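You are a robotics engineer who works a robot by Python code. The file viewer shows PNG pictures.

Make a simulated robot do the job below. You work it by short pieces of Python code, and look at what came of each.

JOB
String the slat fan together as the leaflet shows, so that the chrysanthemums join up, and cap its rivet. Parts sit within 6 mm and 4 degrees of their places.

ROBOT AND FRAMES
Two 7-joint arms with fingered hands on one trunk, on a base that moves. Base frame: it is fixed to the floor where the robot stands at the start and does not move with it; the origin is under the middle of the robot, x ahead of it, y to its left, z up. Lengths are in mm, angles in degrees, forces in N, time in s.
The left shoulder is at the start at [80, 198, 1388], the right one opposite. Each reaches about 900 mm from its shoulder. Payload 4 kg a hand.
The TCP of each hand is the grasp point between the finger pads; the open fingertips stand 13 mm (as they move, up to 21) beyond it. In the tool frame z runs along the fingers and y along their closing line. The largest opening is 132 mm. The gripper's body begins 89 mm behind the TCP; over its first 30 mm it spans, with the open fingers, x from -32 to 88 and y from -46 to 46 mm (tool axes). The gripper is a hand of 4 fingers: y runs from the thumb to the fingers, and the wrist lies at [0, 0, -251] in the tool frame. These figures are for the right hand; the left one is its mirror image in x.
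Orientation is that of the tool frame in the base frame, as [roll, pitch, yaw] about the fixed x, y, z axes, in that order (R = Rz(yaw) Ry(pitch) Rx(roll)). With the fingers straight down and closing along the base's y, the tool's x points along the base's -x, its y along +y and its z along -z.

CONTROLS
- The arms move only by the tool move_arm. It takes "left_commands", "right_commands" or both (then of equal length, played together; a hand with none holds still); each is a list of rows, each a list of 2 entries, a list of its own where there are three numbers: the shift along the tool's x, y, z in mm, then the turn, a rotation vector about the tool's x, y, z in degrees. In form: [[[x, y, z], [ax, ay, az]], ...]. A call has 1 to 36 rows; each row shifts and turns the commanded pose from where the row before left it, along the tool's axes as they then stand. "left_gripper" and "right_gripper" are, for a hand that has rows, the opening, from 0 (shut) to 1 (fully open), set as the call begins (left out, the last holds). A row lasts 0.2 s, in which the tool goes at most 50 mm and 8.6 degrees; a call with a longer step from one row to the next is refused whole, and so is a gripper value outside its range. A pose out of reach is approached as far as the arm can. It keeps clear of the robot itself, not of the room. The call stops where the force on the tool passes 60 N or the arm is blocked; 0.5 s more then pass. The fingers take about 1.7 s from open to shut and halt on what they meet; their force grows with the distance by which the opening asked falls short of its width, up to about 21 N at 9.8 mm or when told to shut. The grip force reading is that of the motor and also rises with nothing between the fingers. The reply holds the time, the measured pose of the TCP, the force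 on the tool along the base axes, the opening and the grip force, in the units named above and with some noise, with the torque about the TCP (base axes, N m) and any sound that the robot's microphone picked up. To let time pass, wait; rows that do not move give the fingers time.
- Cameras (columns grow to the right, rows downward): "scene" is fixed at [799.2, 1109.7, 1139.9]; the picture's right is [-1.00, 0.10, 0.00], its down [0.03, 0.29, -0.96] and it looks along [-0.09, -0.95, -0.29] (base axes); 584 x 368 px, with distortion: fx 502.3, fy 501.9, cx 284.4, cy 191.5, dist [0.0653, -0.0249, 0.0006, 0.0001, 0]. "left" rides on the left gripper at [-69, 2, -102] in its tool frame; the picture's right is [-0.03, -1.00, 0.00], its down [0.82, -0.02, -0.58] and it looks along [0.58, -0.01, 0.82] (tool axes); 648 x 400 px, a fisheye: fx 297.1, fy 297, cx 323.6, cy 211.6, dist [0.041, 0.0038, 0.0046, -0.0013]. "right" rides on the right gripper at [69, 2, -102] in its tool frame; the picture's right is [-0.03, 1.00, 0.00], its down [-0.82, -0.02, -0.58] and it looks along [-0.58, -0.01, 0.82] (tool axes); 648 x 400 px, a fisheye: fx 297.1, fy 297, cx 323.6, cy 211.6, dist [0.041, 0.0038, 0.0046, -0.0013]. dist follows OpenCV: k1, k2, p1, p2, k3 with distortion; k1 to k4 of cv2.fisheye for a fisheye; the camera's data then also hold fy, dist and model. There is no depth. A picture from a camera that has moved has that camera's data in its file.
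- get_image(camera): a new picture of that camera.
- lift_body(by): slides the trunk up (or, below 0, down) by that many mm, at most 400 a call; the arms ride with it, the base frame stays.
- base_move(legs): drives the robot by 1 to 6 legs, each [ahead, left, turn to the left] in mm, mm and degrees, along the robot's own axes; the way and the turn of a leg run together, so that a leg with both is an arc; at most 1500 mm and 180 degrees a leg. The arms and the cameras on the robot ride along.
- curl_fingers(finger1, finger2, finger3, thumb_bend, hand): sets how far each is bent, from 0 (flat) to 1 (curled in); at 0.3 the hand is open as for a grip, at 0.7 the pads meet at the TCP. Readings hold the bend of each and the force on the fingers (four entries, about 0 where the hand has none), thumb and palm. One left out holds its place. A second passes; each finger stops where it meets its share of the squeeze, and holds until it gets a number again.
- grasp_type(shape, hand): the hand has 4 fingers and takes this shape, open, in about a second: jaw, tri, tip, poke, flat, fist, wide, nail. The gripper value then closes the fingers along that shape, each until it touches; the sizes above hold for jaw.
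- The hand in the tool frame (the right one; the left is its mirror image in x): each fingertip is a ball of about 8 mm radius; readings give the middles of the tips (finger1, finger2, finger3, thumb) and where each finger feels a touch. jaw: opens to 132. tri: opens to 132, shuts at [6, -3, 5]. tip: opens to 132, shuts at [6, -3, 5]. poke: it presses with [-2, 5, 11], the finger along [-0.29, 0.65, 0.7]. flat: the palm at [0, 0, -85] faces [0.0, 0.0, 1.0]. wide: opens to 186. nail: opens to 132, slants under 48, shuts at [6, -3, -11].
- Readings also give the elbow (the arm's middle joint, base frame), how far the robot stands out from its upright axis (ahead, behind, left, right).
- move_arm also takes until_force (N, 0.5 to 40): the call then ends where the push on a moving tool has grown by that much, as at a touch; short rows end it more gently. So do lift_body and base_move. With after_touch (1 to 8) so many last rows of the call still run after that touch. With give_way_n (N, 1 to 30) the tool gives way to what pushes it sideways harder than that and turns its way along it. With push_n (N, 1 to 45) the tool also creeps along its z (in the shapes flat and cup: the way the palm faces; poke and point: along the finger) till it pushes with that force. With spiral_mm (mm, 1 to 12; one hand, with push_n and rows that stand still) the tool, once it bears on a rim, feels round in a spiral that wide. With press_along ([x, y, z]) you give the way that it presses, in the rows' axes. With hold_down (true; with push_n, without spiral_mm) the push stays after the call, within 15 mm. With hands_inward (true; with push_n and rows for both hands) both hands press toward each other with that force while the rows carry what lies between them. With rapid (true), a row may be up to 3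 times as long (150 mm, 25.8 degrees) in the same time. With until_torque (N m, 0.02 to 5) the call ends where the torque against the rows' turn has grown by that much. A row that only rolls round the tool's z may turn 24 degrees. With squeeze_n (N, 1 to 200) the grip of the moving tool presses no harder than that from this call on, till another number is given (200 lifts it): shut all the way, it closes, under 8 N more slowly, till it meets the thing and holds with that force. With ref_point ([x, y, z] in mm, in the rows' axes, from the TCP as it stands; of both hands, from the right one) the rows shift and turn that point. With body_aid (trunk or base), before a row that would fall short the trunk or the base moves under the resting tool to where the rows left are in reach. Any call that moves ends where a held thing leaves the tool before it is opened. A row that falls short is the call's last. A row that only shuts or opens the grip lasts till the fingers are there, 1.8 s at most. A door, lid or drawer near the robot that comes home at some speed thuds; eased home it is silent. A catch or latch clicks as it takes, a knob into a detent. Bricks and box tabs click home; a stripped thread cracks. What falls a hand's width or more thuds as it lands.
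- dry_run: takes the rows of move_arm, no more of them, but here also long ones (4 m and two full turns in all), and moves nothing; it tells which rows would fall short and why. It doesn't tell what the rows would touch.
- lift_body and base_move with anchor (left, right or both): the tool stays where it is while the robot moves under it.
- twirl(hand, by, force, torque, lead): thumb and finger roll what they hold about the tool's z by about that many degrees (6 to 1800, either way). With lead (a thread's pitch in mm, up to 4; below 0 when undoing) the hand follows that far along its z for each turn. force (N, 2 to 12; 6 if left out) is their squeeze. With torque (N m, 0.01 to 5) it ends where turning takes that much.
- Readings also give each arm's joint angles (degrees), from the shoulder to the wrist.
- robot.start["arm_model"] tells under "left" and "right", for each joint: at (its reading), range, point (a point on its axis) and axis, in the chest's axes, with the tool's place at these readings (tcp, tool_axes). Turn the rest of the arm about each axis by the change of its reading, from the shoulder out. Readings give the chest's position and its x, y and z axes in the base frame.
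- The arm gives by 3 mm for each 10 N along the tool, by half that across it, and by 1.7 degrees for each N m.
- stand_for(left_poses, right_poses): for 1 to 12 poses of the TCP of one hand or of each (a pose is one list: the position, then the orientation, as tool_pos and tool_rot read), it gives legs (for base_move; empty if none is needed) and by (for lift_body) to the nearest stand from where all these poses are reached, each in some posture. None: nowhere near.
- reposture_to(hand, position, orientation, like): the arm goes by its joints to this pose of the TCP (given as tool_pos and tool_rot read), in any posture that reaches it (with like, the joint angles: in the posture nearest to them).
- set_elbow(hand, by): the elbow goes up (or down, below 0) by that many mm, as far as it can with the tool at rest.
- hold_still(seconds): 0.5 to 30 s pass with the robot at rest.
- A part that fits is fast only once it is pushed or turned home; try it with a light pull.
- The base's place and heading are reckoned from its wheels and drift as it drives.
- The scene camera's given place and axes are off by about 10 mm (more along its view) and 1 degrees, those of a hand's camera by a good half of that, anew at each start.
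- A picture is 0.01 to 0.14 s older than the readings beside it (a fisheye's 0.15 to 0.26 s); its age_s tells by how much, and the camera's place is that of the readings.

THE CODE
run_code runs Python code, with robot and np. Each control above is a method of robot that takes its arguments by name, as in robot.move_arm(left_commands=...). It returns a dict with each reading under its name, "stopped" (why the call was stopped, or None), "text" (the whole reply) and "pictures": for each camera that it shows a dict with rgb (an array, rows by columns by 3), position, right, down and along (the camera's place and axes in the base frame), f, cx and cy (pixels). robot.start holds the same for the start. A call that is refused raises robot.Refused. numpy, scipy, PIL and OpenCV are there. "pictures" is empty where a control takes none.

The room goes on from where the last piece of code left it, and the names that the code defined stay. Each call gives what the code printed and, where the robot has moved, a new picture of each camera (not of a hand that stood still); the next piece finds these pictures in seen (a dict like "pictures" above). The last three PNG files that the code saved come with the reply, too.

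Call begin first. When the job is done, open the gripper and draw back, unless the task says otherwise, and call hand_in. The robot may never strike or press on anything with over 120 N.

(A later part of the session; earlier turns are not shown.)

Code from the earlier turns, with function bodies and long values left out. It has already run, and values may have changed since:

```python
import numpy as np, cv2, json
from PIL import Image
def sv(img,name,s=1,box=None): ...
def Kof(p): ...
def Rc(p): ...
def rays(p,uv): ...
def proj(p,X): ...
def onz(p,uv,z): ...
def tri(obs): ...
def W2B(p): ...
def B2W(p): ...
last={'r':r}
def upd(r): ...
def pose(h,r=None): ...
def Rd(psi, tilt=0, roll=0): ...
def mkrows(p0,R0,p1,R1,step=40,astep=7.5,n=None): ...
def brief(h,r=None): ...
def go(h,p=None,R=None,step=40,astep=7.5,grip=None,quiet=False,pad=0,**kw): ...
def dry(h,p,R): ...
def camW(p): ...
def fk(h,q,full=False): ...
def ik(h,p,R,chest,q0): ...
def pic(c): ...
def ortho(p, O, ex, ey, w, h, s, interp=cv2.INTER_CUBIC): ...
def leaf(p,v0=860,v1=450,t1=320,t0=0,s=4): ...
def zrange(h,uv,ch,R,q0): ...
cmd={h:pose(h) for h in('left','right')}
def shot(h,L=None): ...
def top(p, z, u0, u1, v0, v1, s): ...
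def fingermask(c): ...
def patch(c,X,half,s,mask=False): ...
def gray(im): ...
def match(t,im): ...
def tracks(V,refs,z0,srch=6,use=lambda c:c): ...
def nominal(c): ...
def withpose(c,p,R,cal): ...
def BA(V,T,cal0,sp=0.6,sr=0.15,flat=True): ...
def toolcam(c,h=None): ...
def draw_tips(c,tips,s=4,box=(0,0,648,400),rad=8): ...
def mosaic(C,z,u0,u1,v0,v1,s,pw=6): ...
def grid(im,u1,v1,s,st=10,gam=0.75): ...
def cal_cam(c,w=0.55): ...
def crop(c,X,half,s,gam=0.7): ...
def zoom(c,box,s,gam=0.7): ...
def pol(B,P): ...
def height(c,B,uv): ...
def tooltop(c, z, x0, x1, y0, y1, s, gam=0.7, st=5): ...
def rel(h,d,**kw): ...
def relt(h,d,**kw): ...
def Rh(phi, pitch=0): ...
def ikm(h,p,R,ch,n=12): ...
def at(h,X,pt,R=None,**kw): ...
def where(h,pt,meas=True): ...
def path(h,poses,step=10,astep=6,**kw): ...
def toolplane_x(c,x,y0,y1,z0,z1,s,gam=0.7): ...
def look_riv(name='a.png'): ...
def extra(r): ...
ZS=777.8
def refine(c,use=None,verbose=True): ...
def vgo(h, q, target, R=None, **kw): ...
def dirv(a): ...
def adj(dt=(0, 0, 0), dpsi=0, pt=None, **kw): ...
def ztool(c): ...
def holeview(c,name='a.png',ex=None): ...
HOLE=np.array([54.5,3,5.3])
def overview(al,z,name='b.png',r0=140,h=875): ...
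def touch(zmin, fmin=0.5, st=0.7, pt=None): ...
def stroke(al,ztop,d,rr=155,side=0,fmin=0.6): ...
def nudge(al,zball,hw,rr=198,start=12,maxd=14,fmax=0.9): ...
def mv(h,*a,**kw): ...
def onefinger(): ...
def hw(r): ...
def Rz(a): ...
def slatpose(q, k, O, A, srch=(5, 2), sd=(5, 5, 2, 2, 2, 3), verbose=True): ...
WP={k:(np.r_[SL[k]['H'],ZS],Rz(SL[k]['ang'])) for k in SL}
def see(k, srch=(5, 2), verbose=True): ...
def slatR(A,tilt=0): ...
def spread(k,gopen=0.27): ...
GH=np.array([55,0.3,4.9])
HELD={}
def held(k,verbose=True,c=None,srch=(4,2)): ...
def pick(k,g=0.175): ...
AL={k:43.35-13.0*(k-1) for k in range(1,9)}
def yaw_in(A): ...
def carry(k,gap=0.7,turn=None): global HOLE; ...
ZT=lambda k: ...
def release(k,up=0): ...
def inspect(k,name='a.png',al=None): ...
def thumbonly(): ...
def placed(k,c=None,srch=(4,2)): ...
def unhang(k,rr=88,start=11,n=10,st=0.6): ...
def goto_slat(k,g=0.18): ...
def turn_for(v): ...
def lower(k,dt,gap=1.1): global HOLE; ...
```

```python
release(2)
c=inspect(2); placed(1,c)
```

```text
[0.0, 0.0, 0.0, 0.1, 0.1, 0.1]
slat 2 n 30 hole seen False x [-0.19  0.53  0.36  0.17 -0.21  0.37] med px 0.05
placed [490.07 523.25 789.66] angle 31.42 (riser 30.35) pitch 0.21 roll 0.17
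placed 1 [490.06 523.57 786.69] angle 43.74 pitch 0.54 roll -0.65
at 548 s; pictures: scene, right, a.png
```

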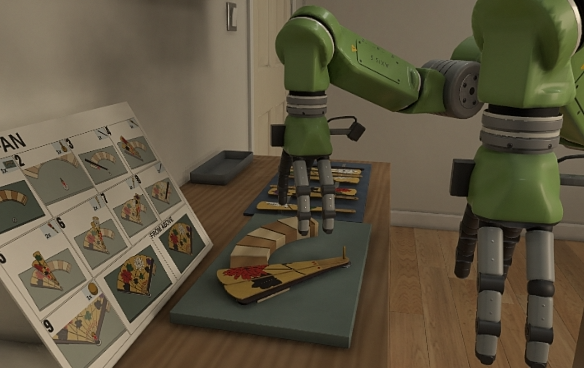

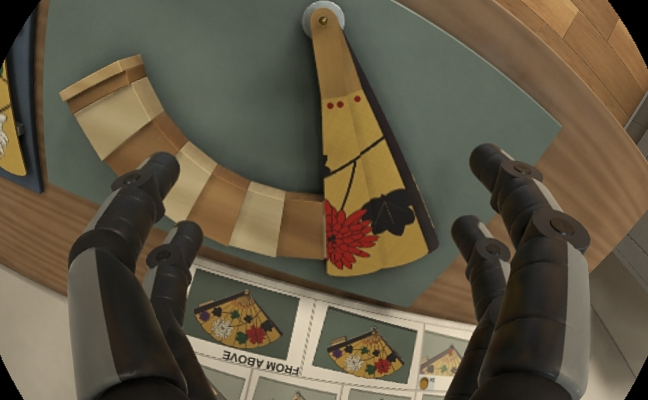

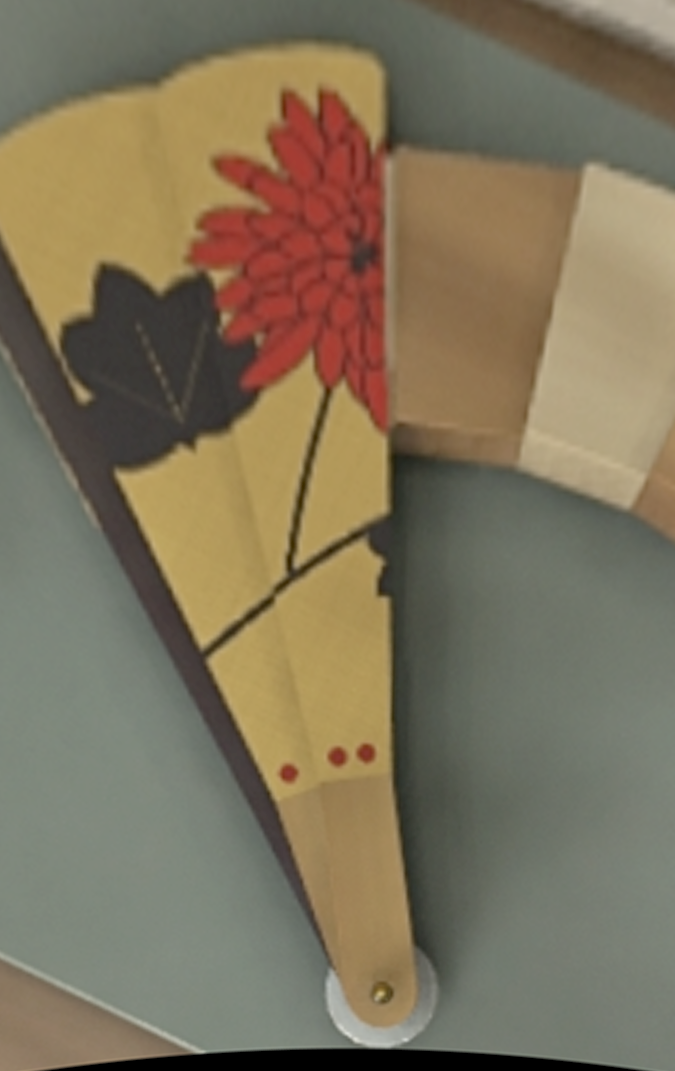

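```python
def survey(ks,v,name='a.png',psi=180):
    mv('right',[548,330,875],Rd(180),quiet=True) if cmd['right'][0][1]>330 else None
    mv('right',[560,v,900],Rd(180),grip=1,pad=4,quiet=True)
    c=shot('right'); q=cal_cam(c)
    for k in ks:
        O,A=slatpose(q,k,*WP[k],srch=(10,4,2),sd=(5,8,1,.3,.3,4),verbose=False); WP[k]=(O,A); print(k,O,'%.2f'%np.degrees(np.arctan2(A[1,0],A[0,0])))
    Image.fromarray(grid(top(q,ZS,470,730,v-140,v+140,4),730,v+140,4)).save(name)
survey([5,8,3],160)
survey([7,4,6],-60,'b.png')
```

```text
5 [496.99 245.87 777.49] 1.62
8 [496.65 154.34 777.46] -3.65
3 [707.06 100.07 777.44] 178.48
7 [705.85   4.39 776.85] -177.85
4 [499.32 -45.95 777.11] 0.01
6 [706.82 -96.33 776.74] 177.32
at 554 s; pictures: scene, right, a.png, b.png
```

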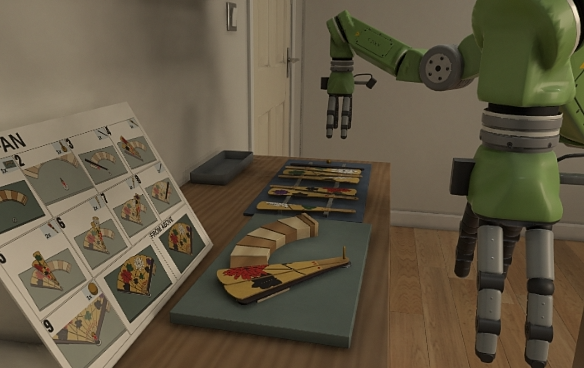

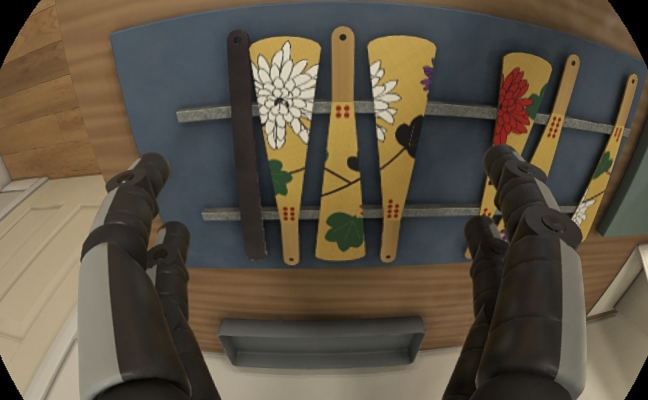

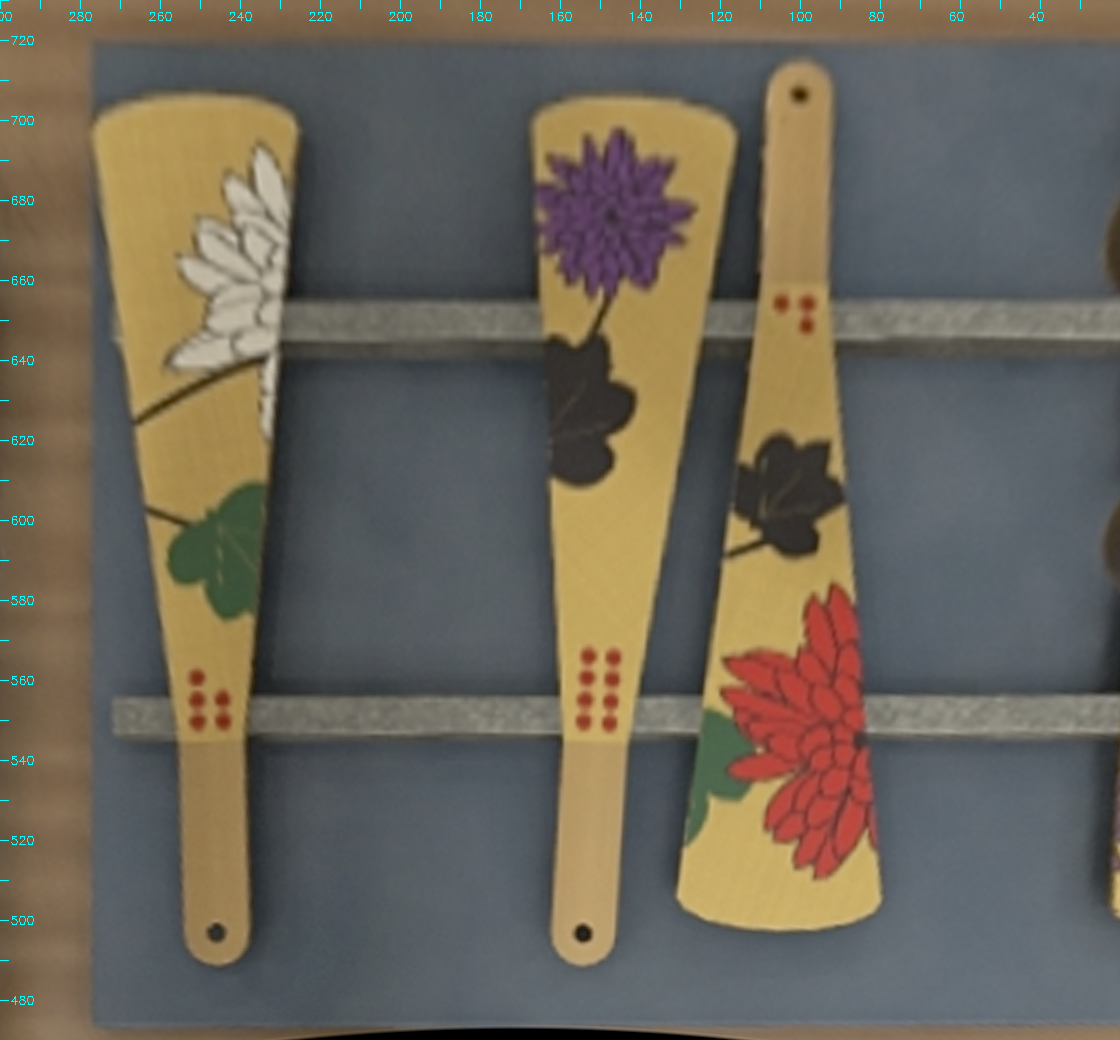

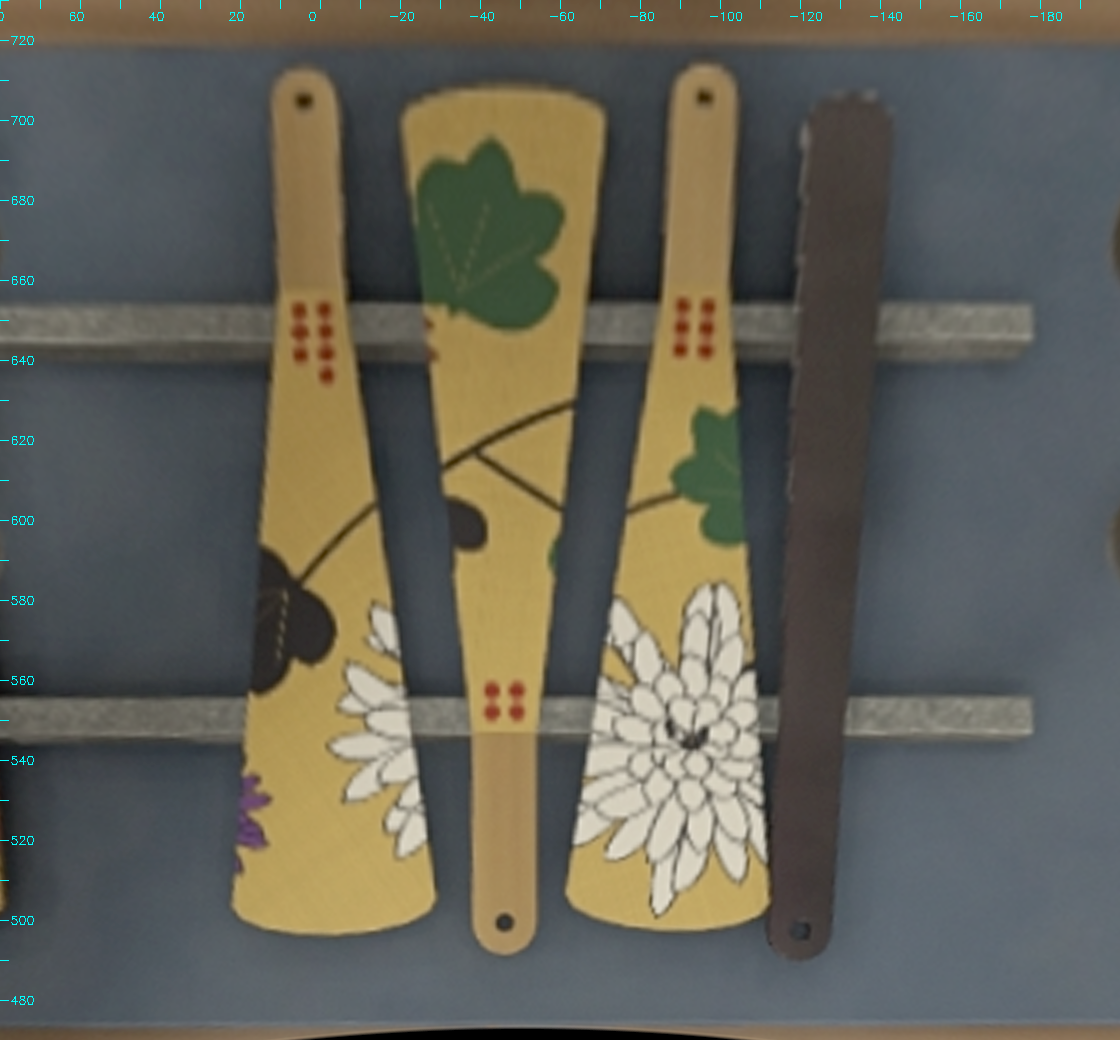

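```python
def shove(k,side,d,rc=120,g=0.37,hgt=4.2,psi_hint=180):
    # push slat k on its edge s=side*hw, away from that edge, by d mm
    O,A=WP[k]; mv('right',np.r_[(O+A@[rc,0,0])[:2],850],Rd(psi_hint),grip=g,pad=3,quiet=True)
    def target(O,A):
        e=A@np.array([1,side*0.113,0]); e/=np.linalg.norm(e); a=np.degrees(np.arctan2(e[1],e[0]))
        a=a if abs((a-psi_hint+180)%360-180)<90 else a+180
        R=Rd(a); n=side*A[:,1]; n=n-e*(n@e); n/=np.linalg.norm(n); sy=np.sign(R[:,1]@n)
        y=(last['r']['right_opening']/2+8)*sy+0.3
        return O+A@[rc,side*hw(rc),0]+n*7.5+[0,0,hgt],np.array([0,y,5.]),R,n
    X,pt,R,n=target(O,A); at('right',X+[0,0,16],pt,R,step=20,pad=3,quiet=True)
    O,A,c=see(k,verbose=False); X,pt,R,n=target(O,A); at('right',X+[0,0,5],pt,R,step=4,pad=3,quiet=True)
    O,A,c=see(k,verbose=False); X,pt,R,n=target(O,A); r=at('right',X,pt,R,step=2,pad=3,quiet=True); print(r['right_finger forces'])
    c1=shot('right')
    r=rel('right',-n*d,step=2.5,pad=2,quiet=True); print(r['right_finger forces'])
    rel('right',n*1.5+[0,0,2],quiet=True); rel('right',[0,0,35],step=12,pad=3,quiet=True)
    WP[k]=(WP[k][0]-n*d,WP[k][1]); see(k,srch=(9,4,2)); print(WP[k][0])
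    Image.fromarray(zoom(c1,(170,0,480,400),2.5)).save('a.png')
shove(3,-1,18)
```

```text
[0.1, 0.0, 0.1, 0.0, 6.2, 0.0]
[0.1, 0.0, 0.1, 0.1, 5.7, 0.1]
slat 3 n 31 hole seen True x [-0.44 -4.69 -0.04  0.06  0.05  0.09] med px 0.03
  hole in tool [-121.15   24.62   45.63] yaw -173.46 pitch 0.02 roll -0.37
[704.32  86.87 777.58]
at 565 s; pictures: scene, right, a.png
```

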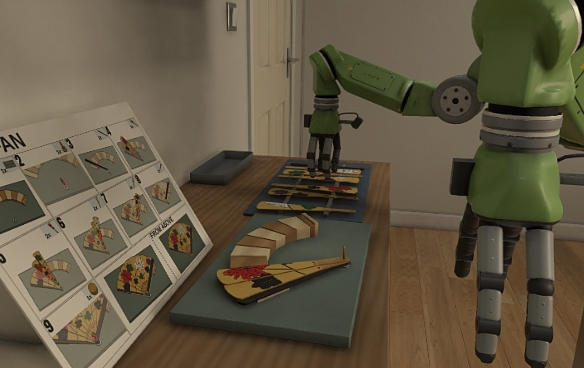

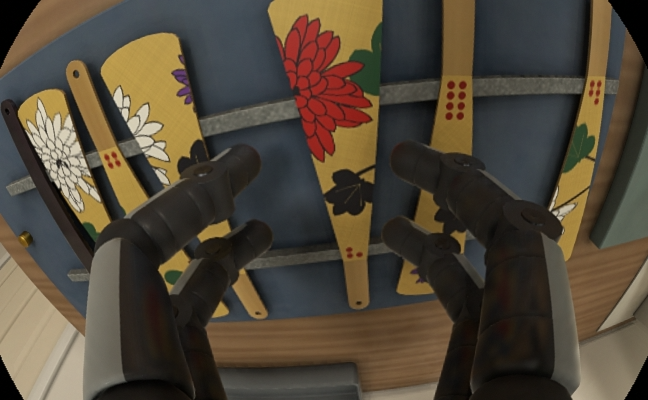

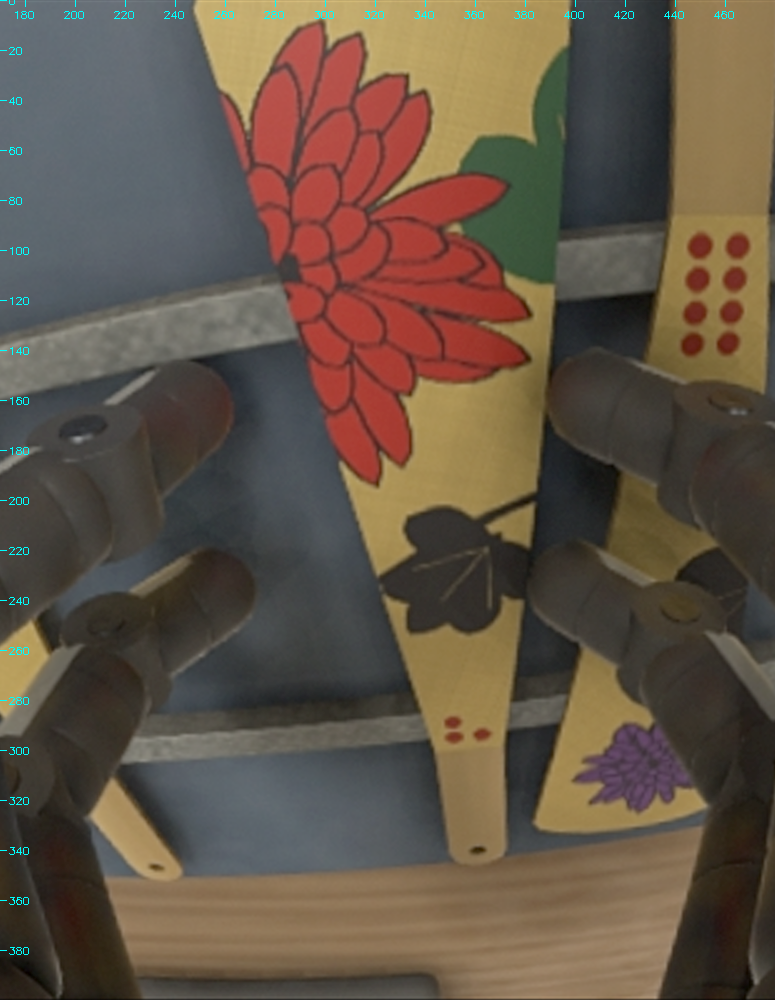

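```python
def goto_slat(k,g=0.18):
    O,A=WP[k]; R=slatR(A); far=O[0]>600
    if cmd['right'][0][1]>330: mv('right',[548,330,865],Rd(180),grip=g,quiet=True)
    if far:
        mv('right',[600,max(O[1],60),860],Rd(270),grip=g,quiet=True)
        mv('right',np.r_[(O-R@GH)[:2],850],R,quiet=True)
    at('right',O+[0,0,22],GH,R,grip=g,step=25,pad=3,quiet=True); print(last['r']['right_joint angles'])
    O,A,c=see(k,srch=(6,2)); at('right',O+[0,0,12],GH,slatR(A),step=5,pad=2,quiet=True)
goto_slat(3)
O,A,c=pick(3)
assert min(np.array(last['r']['right_finger forces'])[[0,1,2,4]])>2 and abs(np.degrees(np.arcsin(A[2,0])))<3
carry(3,gap=0.9,turn=turn_for(100))
```

```text
[13.4, 9.1, 44.5, 41.7, 140.8, 117.0, -141.1]
slat 3 n 28 hole seen True x [-0.51 -0.25 -0.58 -0.39 -0.24 -0.13] med px 0.06
  hole in tool [54.65 -0.21 26.51] yaw 0.01 pitch -0.01 roll 0.00
[0.0, 0.0, 0.0, 0.1, 0.0, 0.0] 22.8
slat 3 n 29 hole seen True x [-0.54  0.69 -0.27  0.1  -0.05 -0.02] med px 0.06
  hole in tool [56.15  0.84  7.98] yaw 0.02 pitch -0.12 roll -0.01
  z 4.93 [0.1, 1.4, 0.1, 0.1, 0.0, 0.1]
[3.4, 6.1, 4.1, 0.0, 3.4, 0.0] 14.5
slat 3 n 28 hole seen True x [ 0.4   0.61  0.51 -0.26  0.28 -0.42] med px 0.05
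  held: hole [53.66  1.45  4.42] yaw -0.39 pitch 0.21 roll 0.35
[3.5, 4.1, 4.2, 0.1, 3.5, 0.0] 14.4
slat 3 n 27 hole seen True x [ 0.01  0.17  0.81 -0.25  0.86 -0.25] med px 0.05
  held: hole [53.65  1.63  3.61] yaw -0.65 pitch 1.07 roll 0.60
right t=591 [551.55 544.25 833.6 ] err [-3.52  1.13 -0.51] F [0.38 0.12 0.  ] op 13.8 [3.1, 4.2, 4.0, 0.0, 3.2, 0.0]
[]
slat 3 n 31 hole seen True x [ 0.04 -0.06  0.11  1.05 -0.19 -0.15] med px 0.07
  held: hole [53.6   1.57  3.5 ] yaw -0.80 pitch 0.88 roll -0.44
slat 3 n 31 hole seen True x [ 0.03  0.05 -0.06 -0.17 -0.   -0.01] med px 0.06
  held: hole [53.57  1.62  3.56] yaw -0.81 pitch 0.88 roll -0.27
tcp z 823.902133326264
at 593 s; pictures: scene, right, a.png, b.png
```

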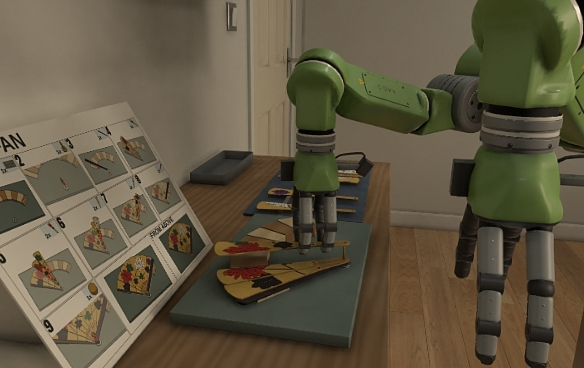

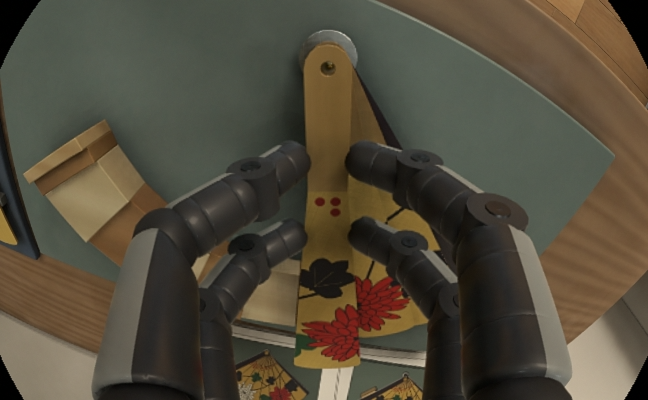

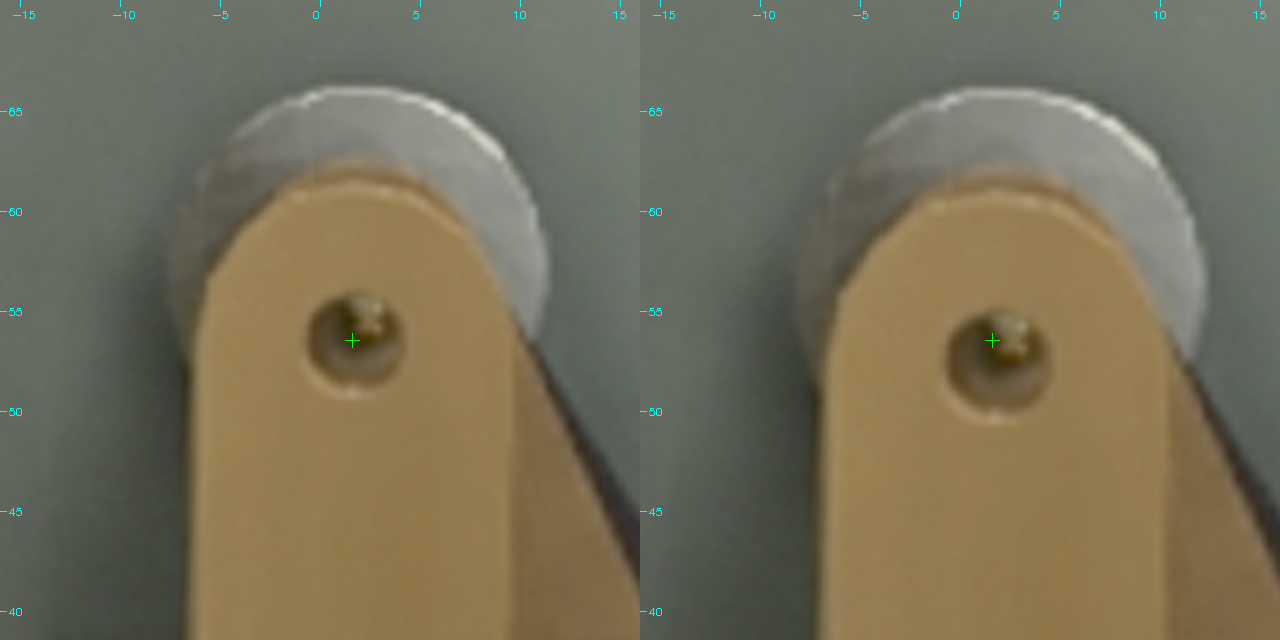

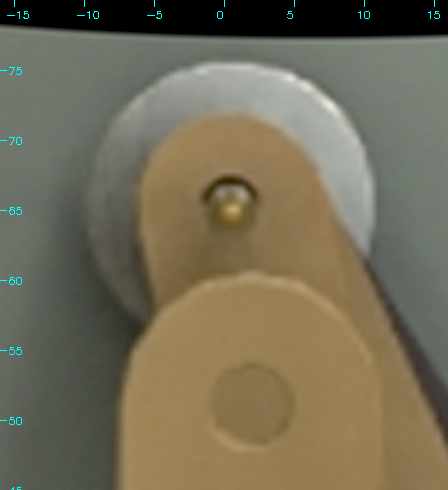

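```python
_lower=lower
def lower(k,dt,gap=0.9):
    _lower(k,dt,gap)
    return pose('right')[0][2]<ZT(k-1)+20 and abs(HELD[k][0][2]-4.3)<2
if lower(3,(-0.2,0.6)):
    release(3); c=inspect(3,'c.png'); placed(2,c)
```

```text
tcp z 821.4412815077079
F [0.09, -0.18, -0.16] [3.1, 4.1, 4.2, 0.0, 3.2, 0.0]
slat 3 n 30 hole seen False x [ 0.59  0.07 -1.06 -1.12 -0.16  0.23] med px 0.04
  held: hole [52.99  1.69  4.62] yaw -0.58 pitch 0.71 roll 0.84
tcp z 809.456706872721
right t=597 p [541.61 538.89 805.9 ] err [ 0.37 -0.81 -0.4  -0.05 -0.02  0.08] F [-0.33 -0.63 -0.7 ] op 13.1 gf 4.3 stop None chest 1296.2
F [-0.77, -0.52, 0.41] [2.8, 4.5, 4.0, 0.0, 3.7, 0.0]
slat 3 n 30 hole seen False x [-0.2  -0.66  0.91  0.12  0.84  0.59] med px 0.05
  held: hole [53.19  1.04  3.7 ] yaw 0.00 pitch 1.57 roll 0.71
angle 19.197420828020242 wanted 18.25
angle 18.0813960211174 wanted 18.25
[0.0, 0.1, 0.1, 0.1, 0.0, 0.1]
slat 3 n 31 hole seen True x [ 0.53  0.66  1.14 -0.1  -0.43  0.03] med px 0.06
placed [490.79 523.69 792.54] angle 18.08 (riser 17.35) pitch 0.43 roll -0.10
placed 2 [489.89 524.35 790.63] angle 31.33 pitch 0.37 roll 0.15
at 604 s; pictures: scene, right, a.png, b.png, c.png
```

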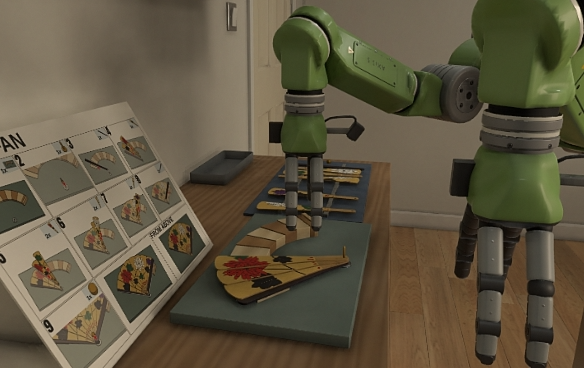

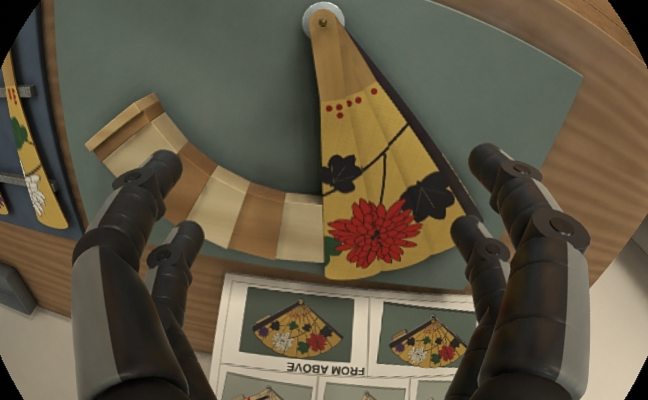

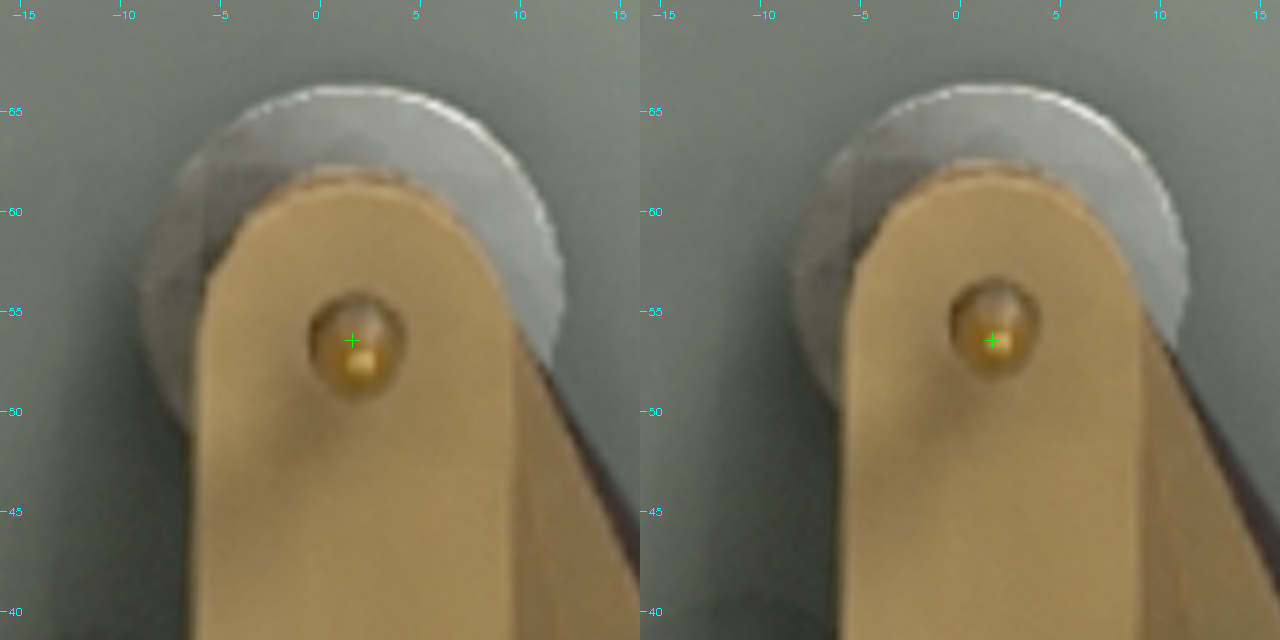

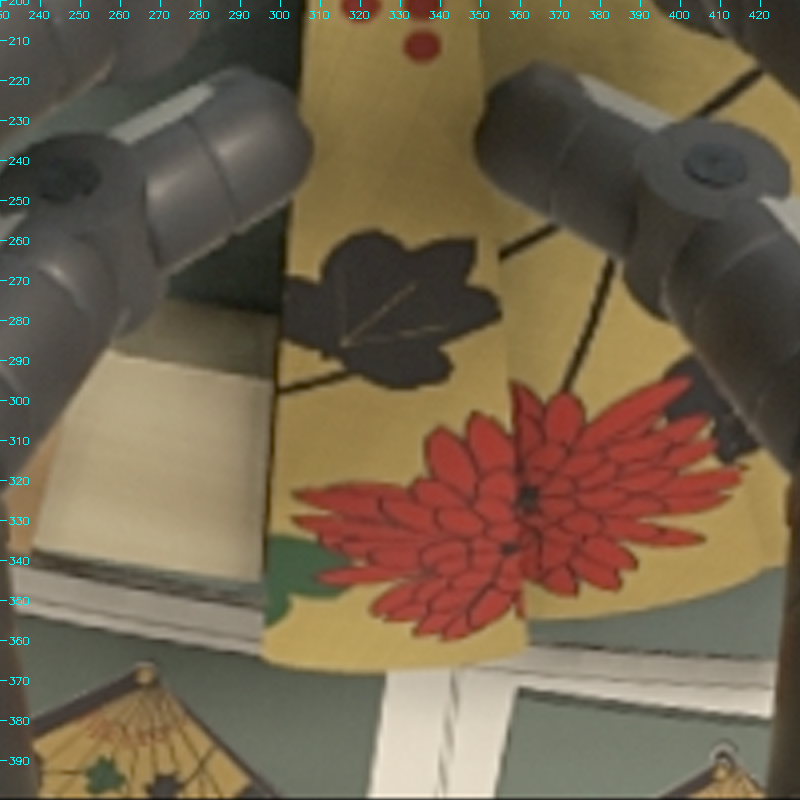

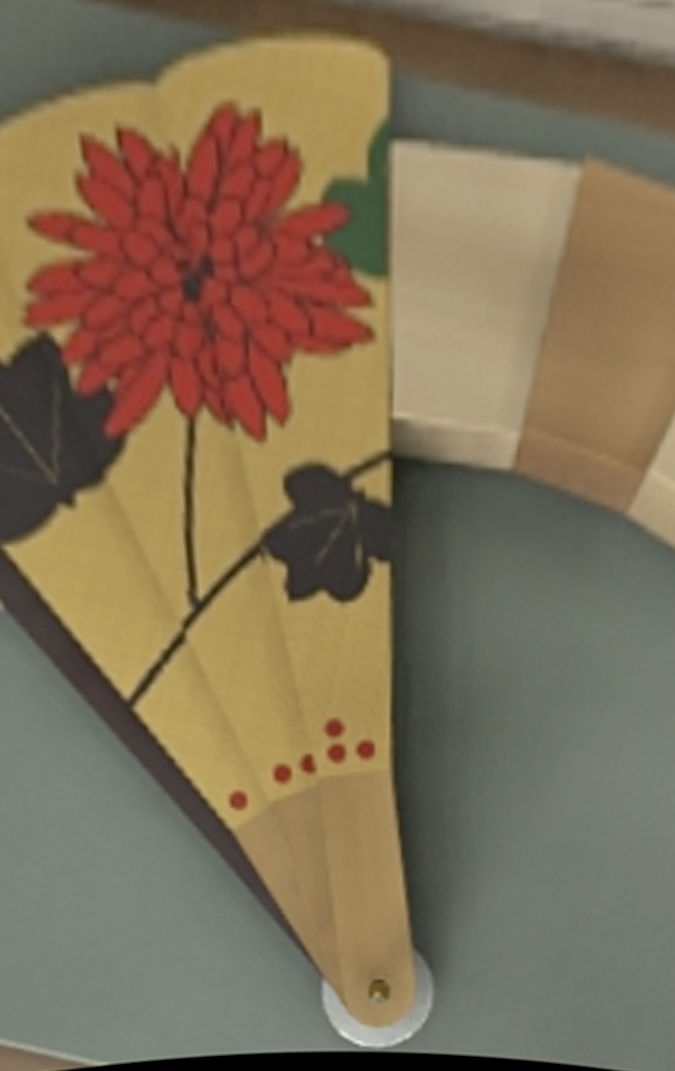

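```python
AL={k:43.55-12.857*(k-1) for k in range(1,9)}
mv('right',[548,330,875],Rd(180),quiet=True)
shove(7,1,38,rc=113,g=0.34)
import shutil; shutil.copy('a.png','b.png')
shove(4,-1,18,rc=110,g=0.34)
```

```text
[0.0, 0.0, 0.1, 0.0, 0.0, 0.0]
[0.7, 0.1, 0.0, 0.1, 0.0, 0.0]
slat 7 n 26 hole seen True x [ 1.29 -2.97 -0.09 -0.02 -0.06  1.26] med px 0.02
  hole in tool [-112.58  -15.51   45.16] yaw 174.61 pitch 0.18 roll 0.10
[698.86  44.44 777.77]
[0.1, 0.0, 0.1, 0.1, 0.1, 0.0]
[0.0, 0.0, 0.0, 0.1, 0.1, 0.0]
slat 4 n 21 hole seen False x [ 0.63 -0.75  0.5   0.14  0.01  0.7 ] med px 0.05
  hole in tool [110.16 -20.18  46.45] yaw 7.23 pitch -0.06 roll 0.20
[501.2  -30.51 778.06]
at 628 s; pictures: scene, right, b.png, a.png
```

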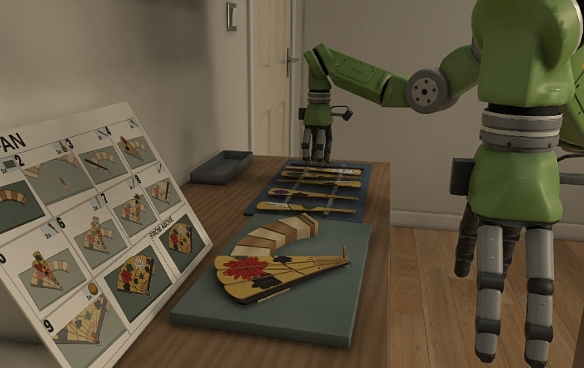

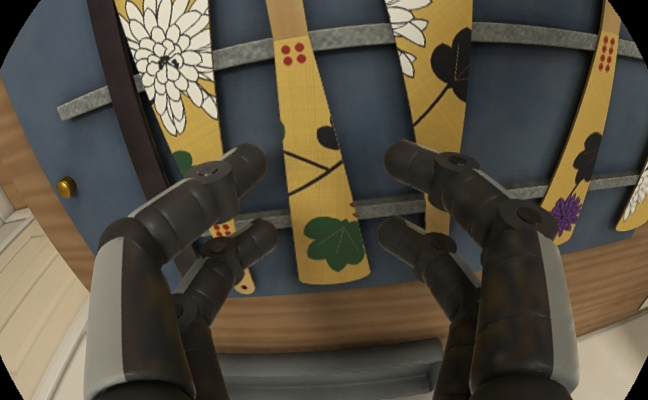

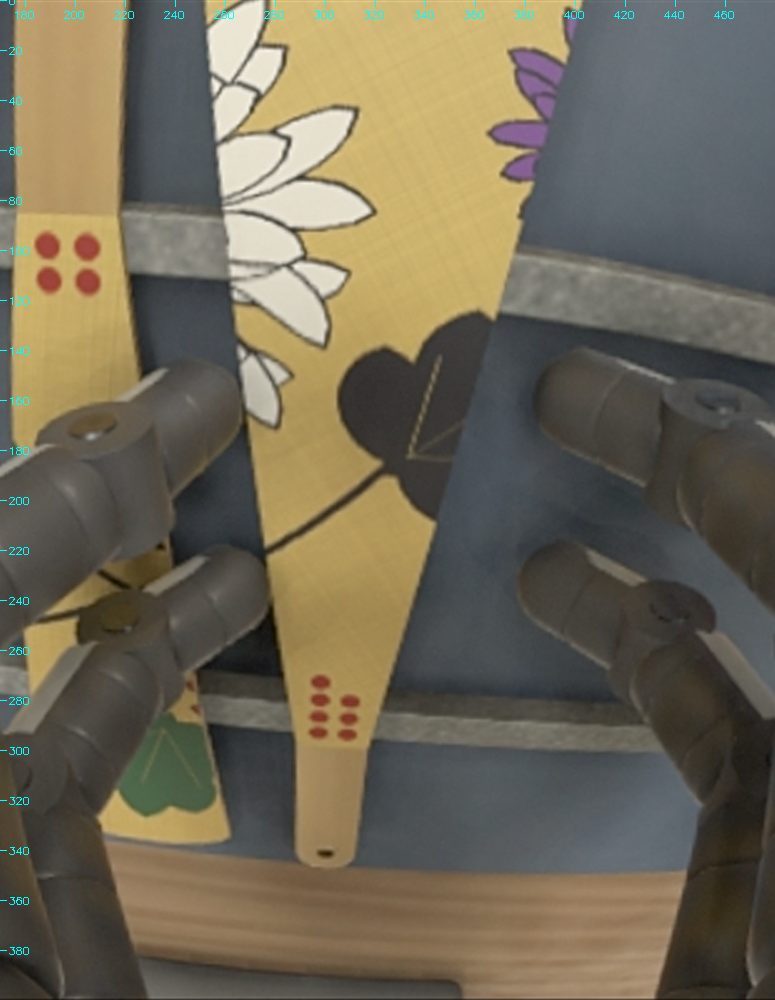

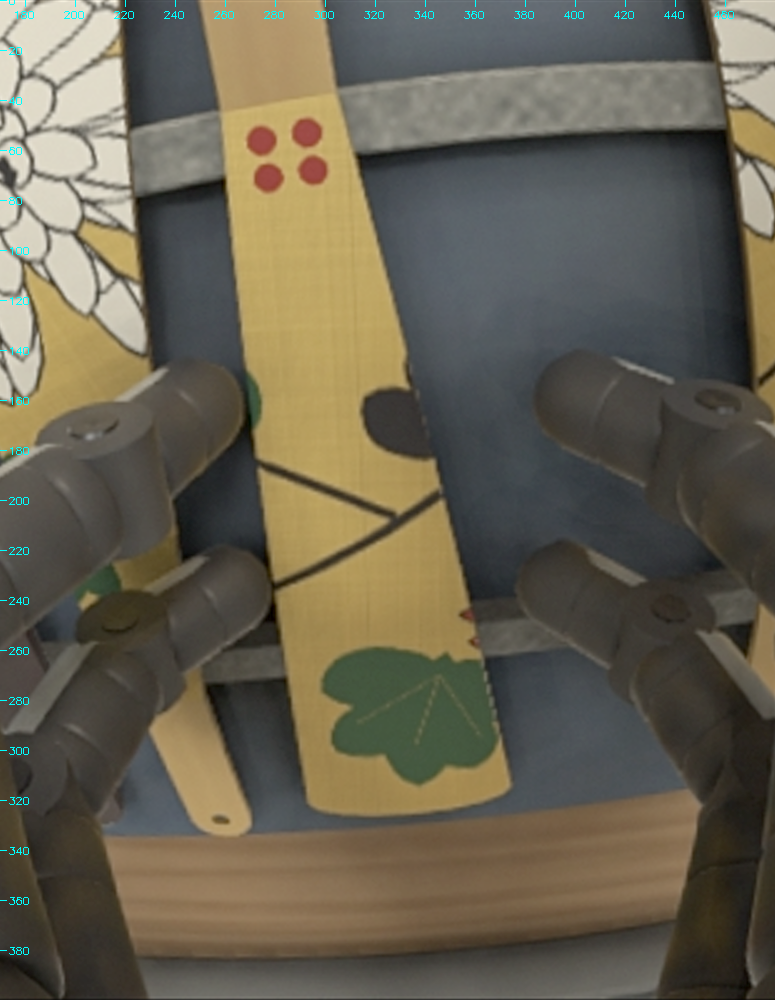

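```python
def setGH(k):
    u=WP[k][0][0]; d=(551.5-u) if u<600 else (u-651.7); GH[0]=np.clip(55,d-2,d+2); print('GH',GH)
def fetch(k,gap=0.6):
    setGH(k); far=WP[k][0][0]>600; v=WP[k][0][1]
    goto_slat(k); O,A,c=pick(k)
    assert min(np.array(last['r']['right_finger forces'])[[0,1,2,4]])>2 and abs(np.degrees(np.arcsin(A[2,0])))<3
    carry(k,gap=gap,turn=turn_for(v) if far else None)
fetch(4)
```

```text
GH [52.3  0.3  4.9]
[31.2, 7.8, 24.6, 74.2, 129.6, 135.4, 7.2]
slat 4 n 22 hole seen True x [-0.66 -1.25 -0.23  0.09  0.14  0.18] med px 0.07
  hole in tool [54.34 -0.18 26.24] yaw -0.19 pitch 0.07 roll 0.13
[0.1, 0.0, 0.0, 0.0, 0.1, 0.0] 23.7
slat 4 n 22 hole seen True x [ 0.44 -0.13  0.83 -0.03 -0.04  0.09] med px 0.05
  hole in tool [51.31  0.52  7.97] yaw 0.36 pitch -0.12 roll 0.26
  z 5.71 [0.0, 0.1, 0.0, 0.0, 0.0, 0.1]
  z 4.97 [0.0, 0.0, 0.1, 0.1, 0.0, 0.0]
  z 4.78 [0.5, 0.0, 0.4, 0.0, 0.2, 0.0]
[3.8, 4.2, 4.6, 0.1, 3.7, 0.1] 14.2
slat 4 n 22 hole seen True x [ 0.41  1.25  0.3  -0.34  0.09 -0.48] med px 0.05
  held: hole [51.47  1.83  4.47] yaw -0.62 pitch 0.02 roll 0.08
[3.7, 3.6, 3.6, 0.0, 3.7, 0.0] 14.1
slat 4 n 22 hole seen True x [-0.02 -0.02  0.56 -0.47  0.61  0.12] med px 0.05
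  held: hole [51.49  1.81  3.91] yaw -0.50 pitch 0.63 roll 0.55
right t=645 [555.02 525.73 834.4 ] err [-0.81 -2.19 -0.01] F [ 0.03 -0.41 -0.5 ] op 14.2 [3.1, 3.9, 3.9, 0.0, 3.3, 0.0]
[]
slat 4 n 21 hole seen False x [-0.02 -0.42  0.43  1.17 -0.08 -0.07] med px 0.08
  held: hole [51.51  1.4   3.48] yaw -0.58 pitch 0.56 roll -0.62
slat 4 n 22 hole seen True x [ 0.21 -0.01 -0.33  0.11 -0.07  0.  ] med px 0.06
  held: hole [51.31  1.39  3.81] yaw -0.57 pitch 0.49 roll -0.72
tcp z 824.8832783201107
at 647 s; pictures: scene, right, a.png, b.png
```

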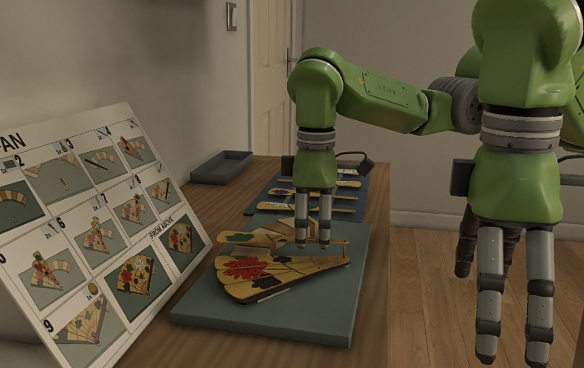

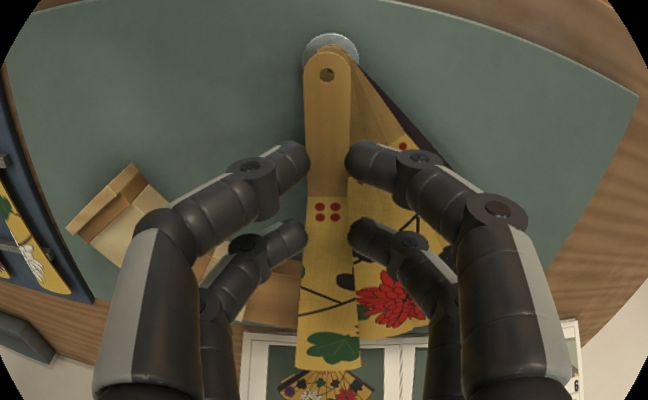

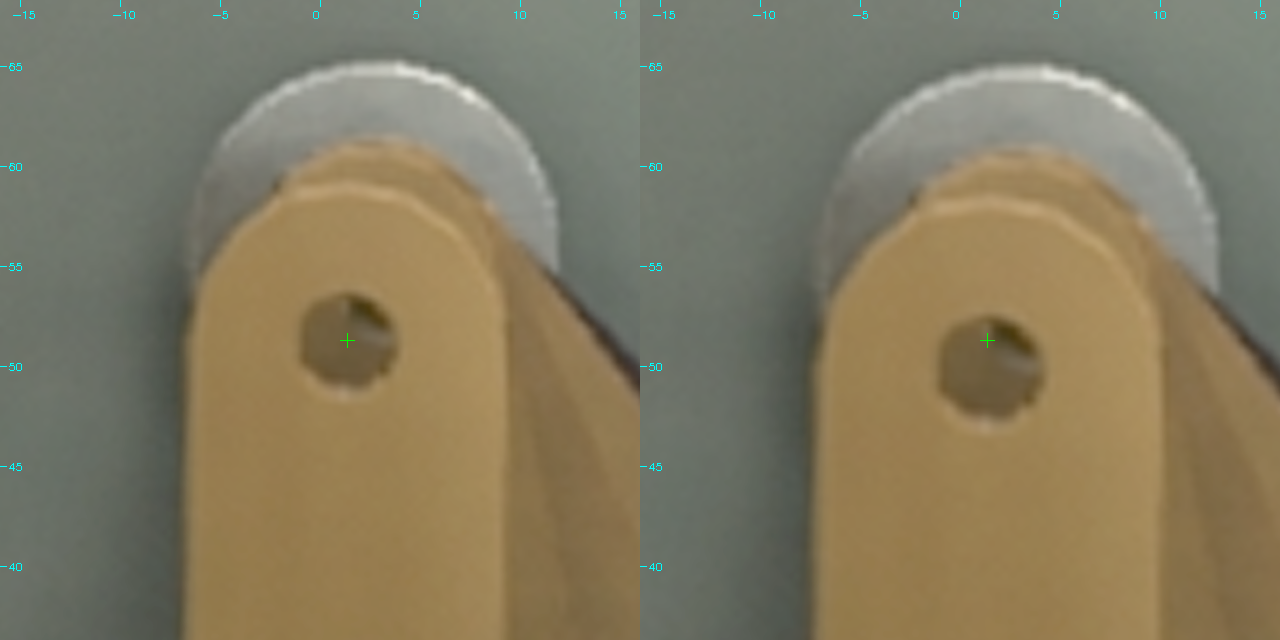

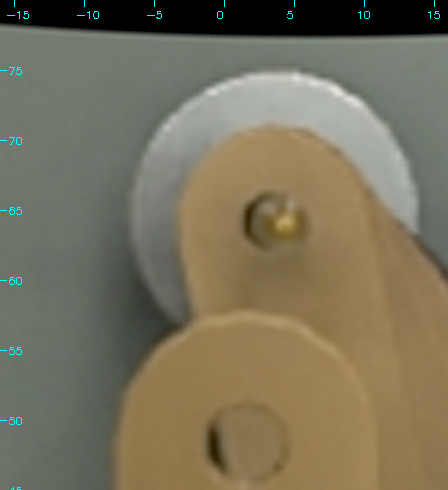

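```python
if lower(4,(0.5,2.25),gap=0.6):
    release(4); c=inspect(4,'b.png'); placed(3,c)
```

```text
tcp z 822.9394740672191
F [0.04, -0.22, -0.23] [3.2, 3.8, 3.7, 0.0, 3.2, 0.1]
slat 4 n 21 hole seen False x [ 0.11 -0.39  0.04  0.33  0.13  0.29] med px 0.05
  held: hole [51.2   1.    3.77] yaw -0.28 pitch 0.62 roll -1.06
tcp z 809.7160584697701
right t=651 p [542.27 528.19 808.6 ] err [ 0.94 -0.83  0.2  -0.05 -0.01  0.02] F [-0.26 -0.82 -1.2 ] op 14.8 gf 4.0 stop None chest 1297.9
F [0.3, -0.47, 0.54] [3.4, 3.7, 3.5, 0.0, 3.6, 0.0]
slat 4 n 20 hole seen False x [-0.1   0.3   0.85 -0.13  0.71 -0.05] med px 0.04
  held: hole [51.29  1.28  2.92] yaw -0.32 pitch 1.33 roll -0.93
angle 5.879161884175036 wanted 5.578999999999999
angle 5.860907020007662 wanted 5.578999999999999
angle 5.661046304745853 wanted 5.578999999999999
[0.0, 0.0, 0.0, 0.0, 0.1, 0.1]
slat 4 n 21 hole seen False x [-0.3  -0.06  1.17 -0.15 -0.08  0.25] med px 0.05
placed [490.21 522.81 794.67] angle 5.93 (riser 4.98) pitch 0.08 roll -0.15
placed 3 [490.98 522.6  791.72] angle 18.13 pitch 0.23 roll -0.33
at 658 s; pictures: scene, right, c.png, a.png, b.png
```

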